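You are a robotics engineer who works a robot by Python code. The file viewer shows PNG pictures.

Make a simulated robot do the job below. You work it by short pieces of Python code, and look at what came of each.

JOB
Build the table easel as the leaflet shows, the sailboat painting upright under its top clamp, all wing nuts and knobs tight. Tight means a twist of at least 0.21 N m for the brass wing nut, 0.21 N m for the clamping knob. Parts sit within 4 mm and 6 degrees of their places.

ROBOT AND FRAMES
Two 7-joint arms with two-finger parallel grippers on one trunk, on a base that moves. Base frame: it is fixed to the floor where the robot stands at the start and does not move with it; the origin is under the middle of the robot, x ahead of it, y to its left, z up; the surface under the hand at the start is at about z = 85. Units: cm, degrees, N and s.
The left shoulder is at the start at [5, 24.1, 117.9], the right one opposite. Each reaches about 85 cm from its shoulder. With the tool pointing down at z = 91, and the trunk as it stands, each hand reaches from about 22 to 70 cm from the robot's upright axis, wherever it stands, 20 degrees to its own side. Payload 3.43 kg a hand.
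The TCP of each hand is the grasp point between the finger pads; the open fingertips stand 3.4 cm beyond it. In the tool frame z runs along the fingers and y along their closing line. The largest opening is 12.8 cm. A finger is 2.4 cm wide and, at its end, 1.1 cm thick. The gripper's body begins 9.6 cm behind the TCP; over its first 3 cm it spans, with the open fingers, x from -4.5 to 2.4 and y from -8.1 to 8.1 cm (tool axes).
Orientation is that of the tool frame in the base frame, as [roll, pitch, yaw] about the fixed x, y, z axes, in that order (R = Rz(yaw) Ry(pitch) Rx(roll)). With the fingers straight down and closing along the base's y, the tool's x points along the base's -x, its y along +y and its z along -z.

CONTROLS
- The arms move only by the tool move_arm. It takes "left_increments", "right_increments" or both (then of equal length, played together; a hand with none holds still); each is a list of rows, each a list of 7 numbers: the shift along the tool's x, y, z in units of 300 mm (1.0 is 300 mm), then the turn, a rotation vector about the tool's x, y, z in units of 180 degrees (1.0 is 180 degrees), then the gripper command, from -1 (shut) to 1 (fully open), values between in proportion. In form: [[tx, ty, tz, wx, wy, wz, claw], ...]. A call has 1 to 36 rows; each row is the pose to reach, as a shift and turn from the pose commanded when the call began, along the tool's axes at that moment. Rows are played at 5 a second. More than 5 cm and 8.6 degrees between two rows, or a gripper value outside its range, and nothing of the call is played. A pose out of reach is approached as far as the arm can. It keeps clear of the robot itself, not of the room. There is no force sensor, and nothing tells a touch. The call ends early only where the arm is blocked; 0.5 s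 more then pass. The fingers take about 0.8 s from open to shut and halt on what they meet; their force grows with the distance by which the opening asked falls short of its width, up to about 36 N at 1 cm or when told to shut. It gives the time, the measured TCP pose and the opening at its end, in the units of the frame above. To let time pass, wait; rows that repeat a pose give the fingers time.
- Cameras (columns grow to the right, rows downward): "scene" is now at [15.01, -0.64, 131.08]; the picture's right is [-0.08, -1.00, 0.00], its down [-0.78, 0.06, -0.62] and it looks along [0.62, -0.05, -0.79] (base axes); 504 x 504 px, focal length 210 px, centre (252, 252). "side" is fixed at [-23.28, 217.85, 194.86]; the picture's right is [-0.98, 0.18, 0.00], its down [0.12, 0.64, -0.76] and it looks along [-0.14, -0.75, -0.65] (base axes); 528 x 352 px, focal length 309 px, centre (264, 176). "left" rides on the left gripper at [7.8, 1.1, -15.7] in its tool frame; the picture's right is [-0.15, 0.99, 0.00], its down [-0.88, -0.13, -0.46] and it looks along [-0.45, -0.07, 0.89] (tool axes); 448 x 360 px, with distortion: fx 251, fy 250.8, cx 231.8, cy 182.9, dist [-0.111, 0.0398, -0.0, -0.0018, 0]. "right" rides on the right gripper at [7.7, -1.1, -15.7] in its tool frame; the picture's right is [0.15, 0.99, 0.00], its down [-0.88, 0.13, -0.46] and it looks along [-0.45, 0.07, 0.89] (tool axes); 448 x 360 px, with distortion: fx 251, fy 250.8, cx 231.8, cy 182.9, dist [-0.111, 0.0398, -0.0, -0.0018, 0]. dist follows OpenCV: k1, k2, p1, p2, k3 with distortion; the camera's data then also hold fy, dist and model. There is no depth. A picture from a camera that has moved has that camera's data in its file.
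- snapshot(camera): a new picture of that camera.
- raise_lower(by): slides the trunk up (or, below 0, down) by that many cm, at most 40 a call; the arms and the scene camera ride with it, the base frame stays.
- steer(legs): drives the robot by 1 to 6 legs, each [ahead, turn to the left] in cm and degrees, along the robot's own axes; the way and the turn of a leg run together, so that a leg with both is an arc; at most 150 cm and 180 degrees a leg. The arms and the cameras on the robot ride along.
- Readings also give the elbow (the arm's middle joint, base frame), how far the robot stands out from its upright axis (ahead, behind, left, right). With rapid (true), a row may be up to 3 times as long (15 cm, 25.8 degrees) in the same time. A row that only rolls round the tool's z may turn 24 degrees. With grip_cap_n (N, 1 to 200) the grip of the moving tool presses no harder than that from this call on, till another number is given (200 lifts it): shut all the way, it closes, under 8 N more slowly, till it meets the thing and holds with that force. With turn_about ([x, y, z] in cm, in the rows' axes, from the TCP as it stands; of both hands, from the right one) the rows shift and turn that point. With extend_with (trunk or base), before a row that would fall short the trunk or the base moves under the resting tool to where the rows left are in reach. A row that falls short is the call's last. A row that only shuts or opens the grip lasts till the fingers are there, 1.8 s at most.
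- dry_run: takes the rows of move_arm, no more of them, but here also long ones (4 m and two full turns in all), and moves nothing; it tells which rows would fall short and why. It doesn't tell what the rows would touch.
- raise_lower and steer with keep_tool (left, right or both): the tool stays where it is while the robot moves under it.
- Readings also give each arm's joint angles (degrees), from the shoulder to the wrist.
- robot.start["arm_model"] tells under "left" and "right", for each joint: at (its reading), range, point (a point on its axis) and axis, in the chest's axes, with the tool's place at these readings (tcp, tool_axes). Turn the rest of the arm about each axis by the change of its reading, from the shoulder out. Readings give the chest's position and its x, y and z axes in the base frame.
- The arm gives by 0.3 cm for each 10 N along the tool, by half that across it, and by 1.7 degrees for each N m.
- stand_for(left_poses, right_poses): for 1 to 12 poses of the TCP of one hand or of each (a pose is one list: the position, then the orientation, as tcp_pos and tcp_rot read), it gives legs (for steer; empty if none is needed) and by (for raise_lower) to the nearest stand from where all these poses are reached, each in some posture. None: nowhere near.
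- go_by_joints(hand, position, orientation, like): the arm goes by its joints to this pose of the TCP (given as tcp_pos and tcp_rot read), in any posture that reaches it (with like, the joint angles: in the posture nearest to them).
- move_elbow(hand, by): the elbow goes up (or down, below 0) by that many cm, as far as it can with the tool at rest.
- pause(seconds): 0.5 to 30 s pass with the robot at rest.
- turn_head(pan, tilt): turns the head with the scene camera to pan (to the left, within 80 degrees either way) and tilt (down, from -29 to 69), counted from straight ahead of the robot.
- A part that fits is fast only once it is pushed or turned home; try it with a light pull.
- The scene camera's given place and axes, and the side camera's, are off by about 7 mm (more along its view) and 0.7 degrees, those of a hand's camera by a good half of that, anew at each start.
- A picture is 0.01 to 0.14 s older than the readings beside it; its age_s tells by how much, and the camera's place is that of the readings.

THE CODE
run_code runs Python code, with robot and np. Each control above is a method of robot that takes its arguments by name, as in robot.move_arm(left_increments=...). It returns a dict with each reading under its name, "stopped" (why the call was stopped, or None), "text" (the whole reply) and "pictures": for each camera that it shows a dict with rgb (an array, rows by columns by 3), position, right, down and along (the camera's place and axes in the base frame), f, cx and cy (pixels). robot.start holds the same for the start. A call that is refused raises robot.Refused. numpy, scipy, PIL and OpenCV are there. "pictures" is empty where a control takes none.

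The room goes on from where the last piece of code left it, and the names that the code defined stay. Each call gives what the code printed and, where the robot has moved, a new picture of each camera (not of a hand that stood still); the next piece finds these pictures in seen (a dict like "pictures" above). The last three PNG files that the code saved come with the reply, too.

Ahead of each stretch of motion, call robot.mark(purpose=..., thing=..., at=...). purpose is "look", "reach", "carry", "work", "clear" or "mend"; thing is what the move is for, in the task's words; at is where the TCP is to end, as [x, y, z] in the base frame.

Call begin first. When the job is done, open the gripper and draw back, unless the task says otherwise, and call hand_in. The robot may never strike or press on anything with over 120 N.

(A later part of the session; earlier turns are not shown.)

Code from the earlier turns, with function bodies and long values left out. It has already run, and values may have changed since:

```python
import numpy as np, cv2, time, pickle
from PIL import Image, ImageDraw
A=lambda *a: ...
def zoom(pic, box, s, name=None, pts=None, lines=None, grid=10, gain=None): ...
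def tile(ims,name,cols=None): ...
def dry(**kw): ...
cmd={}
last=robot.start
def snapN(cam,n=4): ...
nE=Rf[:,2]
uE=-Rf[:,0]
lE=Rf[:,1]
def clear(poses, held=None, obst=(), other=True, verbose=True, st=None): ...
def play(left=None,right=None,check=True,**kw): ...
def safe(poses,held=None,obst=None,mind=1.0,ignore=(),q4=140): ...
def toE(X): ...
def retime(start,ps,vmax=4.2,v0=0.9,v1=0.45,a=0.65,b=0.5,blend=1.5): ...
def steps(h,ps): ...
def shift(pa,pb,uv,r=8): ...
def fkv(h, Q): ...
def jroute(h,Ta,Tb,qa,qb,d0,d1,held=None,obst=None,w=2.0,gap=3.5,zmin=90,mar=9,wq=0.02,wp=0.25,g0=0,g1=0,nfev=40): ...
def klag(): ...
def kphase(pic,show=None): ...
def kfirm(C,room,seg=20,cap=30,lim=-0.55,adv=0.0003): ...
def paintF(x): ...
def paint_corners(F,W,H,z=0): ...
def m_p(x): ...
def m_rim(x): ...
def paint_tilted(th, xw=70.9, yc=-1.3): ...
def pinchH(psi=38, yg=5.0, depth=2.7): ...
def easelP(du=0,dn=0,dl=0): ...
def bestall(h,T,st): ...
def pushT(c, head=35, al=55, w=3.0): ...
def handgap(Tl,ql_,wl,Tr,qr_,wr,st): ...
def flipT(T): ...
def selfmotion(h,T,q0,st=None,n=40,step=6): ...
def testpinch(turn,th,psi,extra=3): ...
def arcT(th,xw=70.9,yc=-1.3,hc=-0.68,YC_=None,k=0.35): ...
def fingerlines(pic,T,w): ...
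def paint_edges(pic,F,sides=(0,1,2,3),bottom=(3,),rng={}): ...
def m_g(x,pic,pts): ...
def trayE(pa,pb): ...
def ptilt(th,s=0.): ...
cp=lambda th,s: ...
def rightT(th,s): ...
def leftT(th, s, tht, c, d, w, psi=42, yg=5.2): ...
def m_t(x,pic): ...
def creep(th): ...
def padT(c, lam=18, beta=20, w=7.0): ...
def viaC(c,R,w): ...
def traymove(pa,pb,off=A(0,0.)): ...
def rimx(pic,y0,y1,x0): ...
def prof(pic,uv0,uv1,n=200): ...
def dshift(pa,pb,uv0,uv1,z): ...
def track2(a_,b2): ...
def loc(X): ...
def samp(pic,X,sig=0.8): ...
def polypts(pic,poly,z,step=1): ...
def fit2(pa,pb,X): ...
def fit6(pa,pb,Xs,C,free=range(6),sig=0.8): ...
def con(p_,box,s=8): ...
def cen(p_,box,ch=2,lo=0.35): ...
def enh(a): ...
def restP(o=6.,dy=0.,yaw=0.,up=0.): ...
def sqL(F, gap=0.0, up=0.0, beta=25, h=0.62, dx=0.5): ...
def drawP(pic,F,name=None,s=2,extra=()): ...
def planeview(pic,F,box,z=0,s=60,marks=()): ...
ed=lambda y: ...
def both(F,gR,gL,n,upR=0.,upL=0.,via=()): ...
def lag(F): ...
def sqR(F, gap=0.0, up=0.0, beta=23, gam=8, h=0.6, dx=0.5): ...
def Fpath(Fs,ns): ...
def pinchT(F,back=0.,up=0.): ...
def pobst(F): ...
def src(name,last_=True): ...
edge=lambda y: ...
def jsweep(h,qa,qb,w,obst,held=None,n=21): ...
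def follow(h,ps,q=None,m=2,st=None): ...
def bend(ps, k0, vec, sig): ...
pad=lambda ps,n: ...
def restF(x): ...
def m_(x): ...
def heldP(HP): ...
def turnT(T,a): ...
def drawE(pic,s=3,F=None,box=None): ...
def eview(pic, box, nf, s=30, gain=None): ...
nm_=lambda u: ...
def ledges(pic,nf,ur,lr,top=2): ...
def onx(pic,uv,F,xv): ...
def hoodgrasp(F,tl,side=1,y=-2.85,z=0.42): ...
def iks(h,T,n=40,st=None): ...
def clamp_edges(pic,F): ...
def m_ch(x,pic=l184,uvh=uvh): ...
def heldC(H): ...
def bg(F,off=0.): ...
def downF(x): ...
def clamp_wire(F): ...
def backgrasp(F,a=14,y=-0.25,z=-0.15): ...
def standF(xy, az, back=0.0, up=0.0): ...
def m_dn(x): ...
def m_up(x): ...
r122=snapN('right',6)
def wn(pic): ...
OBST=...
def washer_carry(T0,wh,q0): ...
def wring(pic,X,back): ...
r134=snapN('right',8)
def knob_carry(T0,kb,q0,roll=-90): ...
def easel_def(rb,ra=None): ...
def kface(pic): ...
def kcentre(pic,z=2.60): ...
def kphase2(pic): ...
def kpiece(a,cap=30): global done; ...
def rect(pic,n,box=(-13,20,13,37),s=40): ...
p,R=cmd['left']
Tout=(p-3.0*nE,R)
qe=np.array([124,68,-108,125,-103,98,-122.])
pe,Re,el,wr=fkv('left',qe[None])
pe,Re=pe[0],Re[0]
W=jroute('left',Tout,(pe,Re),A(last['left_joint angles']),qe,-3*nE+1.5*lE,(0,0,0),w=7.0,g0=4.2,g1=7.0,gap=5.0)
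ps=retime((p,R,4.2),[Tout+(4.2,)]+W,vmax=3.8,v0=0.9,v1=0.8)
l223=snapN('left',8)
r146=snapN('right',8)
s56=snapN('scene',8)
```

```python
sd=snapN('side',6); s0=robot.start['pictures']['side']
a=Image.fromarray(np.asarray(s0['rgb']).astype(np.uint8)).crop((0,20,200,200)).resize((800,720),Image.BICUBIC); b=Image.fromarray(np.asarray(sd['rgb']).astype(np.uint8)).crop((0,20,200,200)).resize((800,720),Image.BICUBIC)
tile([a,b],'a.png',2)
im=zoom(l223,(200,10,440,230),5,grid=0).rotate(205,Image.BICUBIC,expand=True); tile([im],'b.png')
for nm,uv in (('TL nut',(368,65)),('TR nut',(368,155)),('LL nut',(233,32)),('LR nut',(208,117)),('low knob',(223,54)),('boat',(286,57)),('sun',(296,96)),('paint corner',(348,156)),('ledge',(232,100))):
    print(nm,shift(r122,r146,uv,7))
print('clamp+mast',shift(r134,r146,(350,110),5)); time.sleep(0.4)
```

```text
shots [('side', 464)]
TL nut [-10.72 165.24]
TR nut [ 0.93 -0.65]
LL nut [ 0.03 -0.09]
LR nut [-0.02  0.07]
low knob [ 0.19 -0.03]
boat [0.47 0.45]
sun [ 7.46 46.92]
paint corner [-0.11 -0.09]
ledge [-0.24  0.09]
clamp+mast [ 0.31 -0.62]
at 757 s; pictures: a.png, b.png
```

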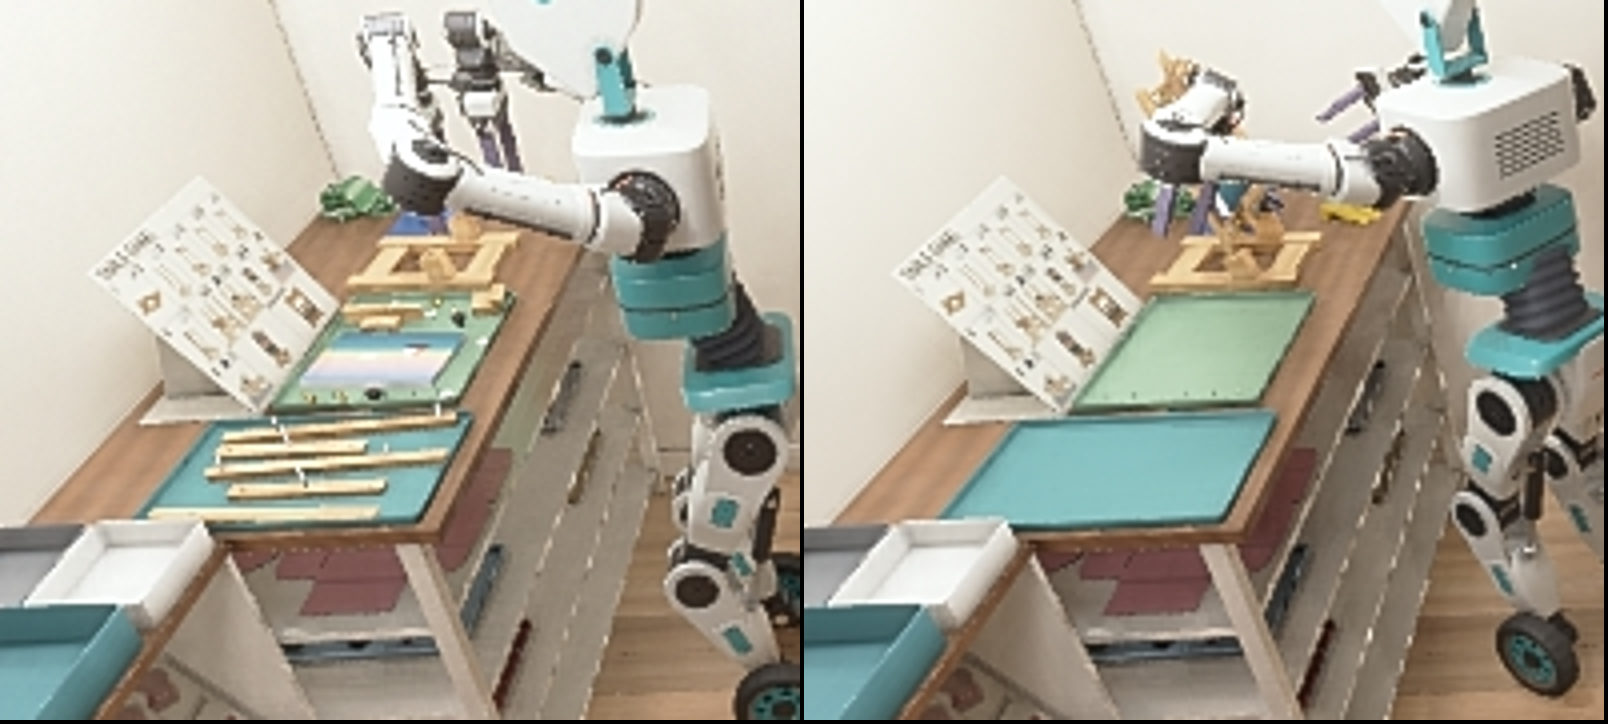

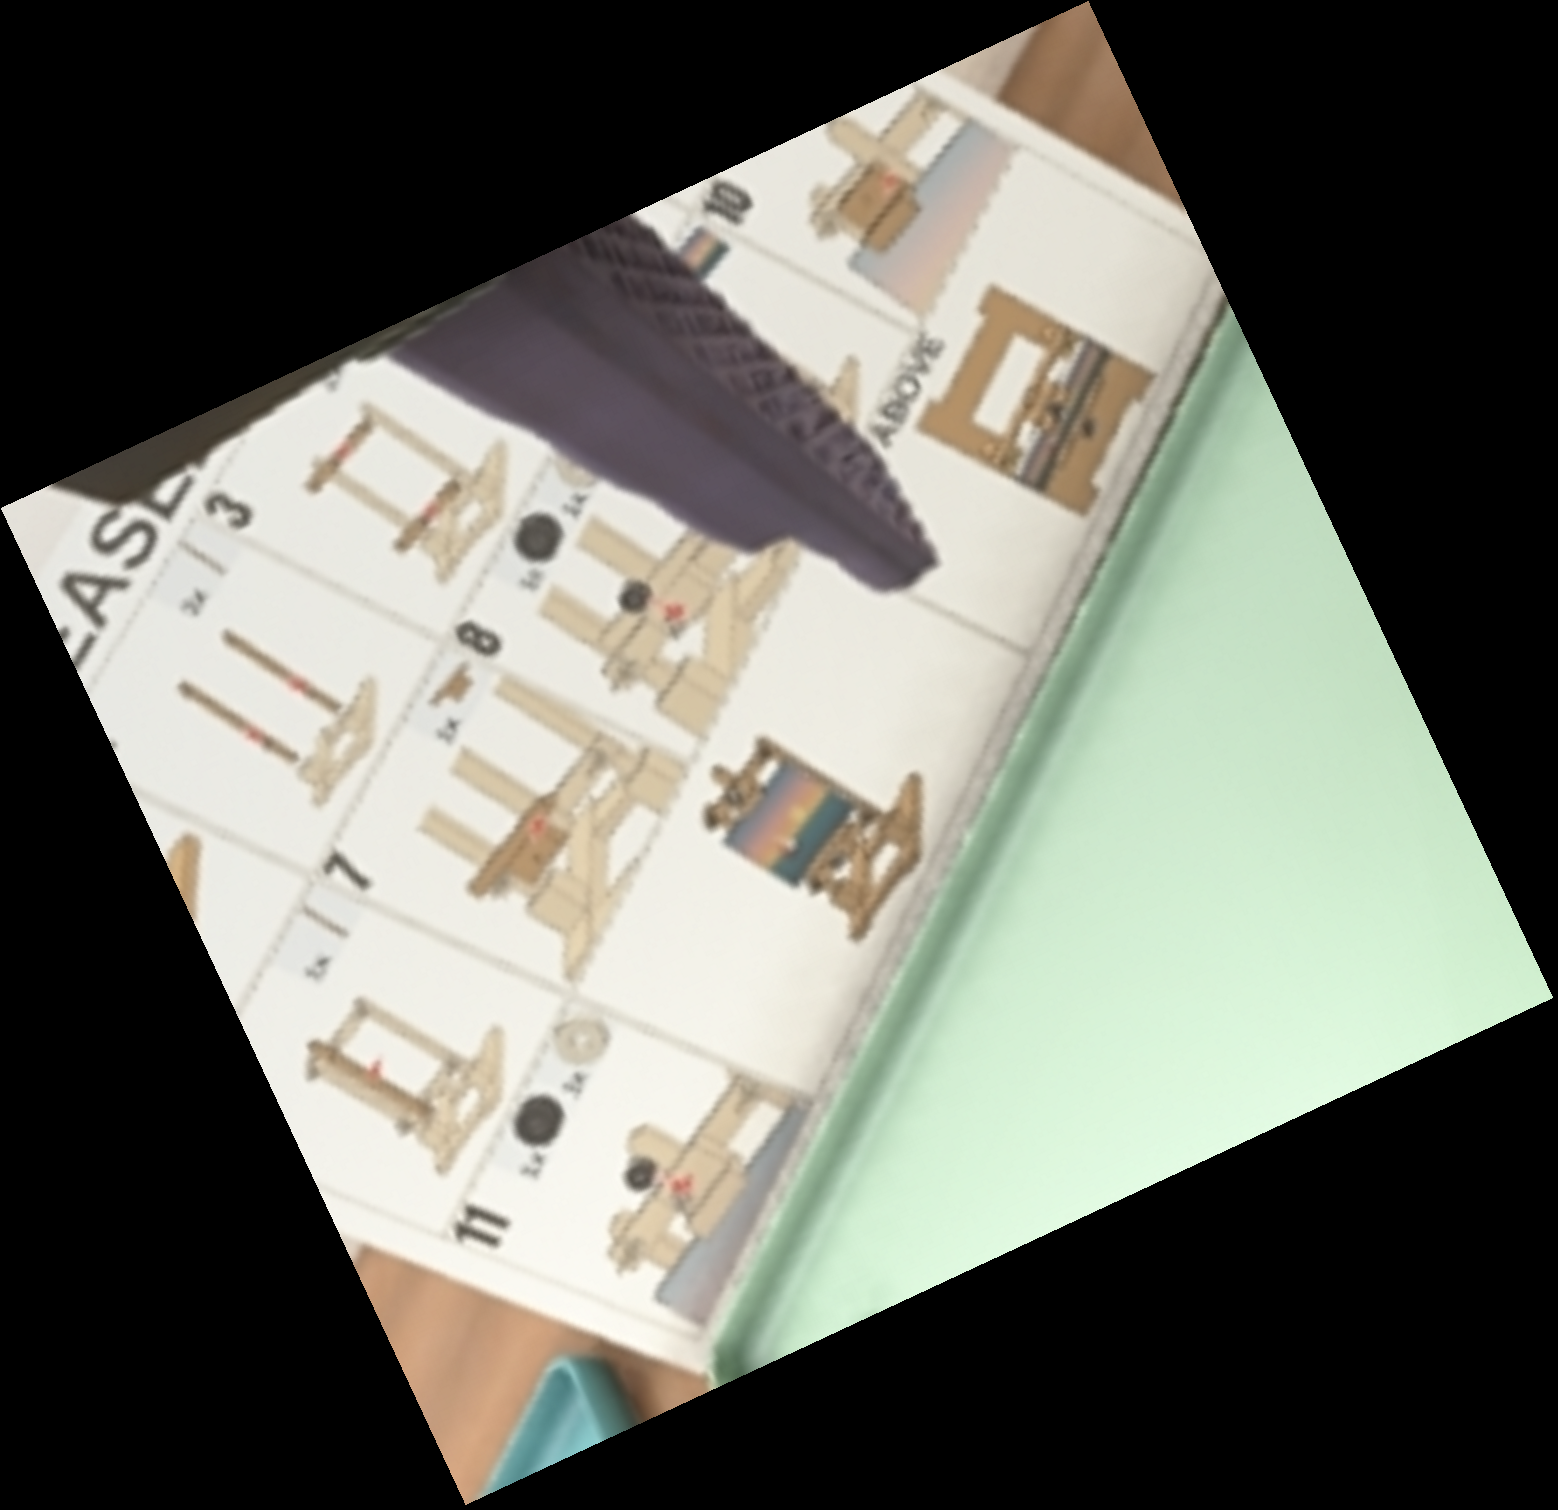

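Request:
hand_in()

```text
Handed in.
```

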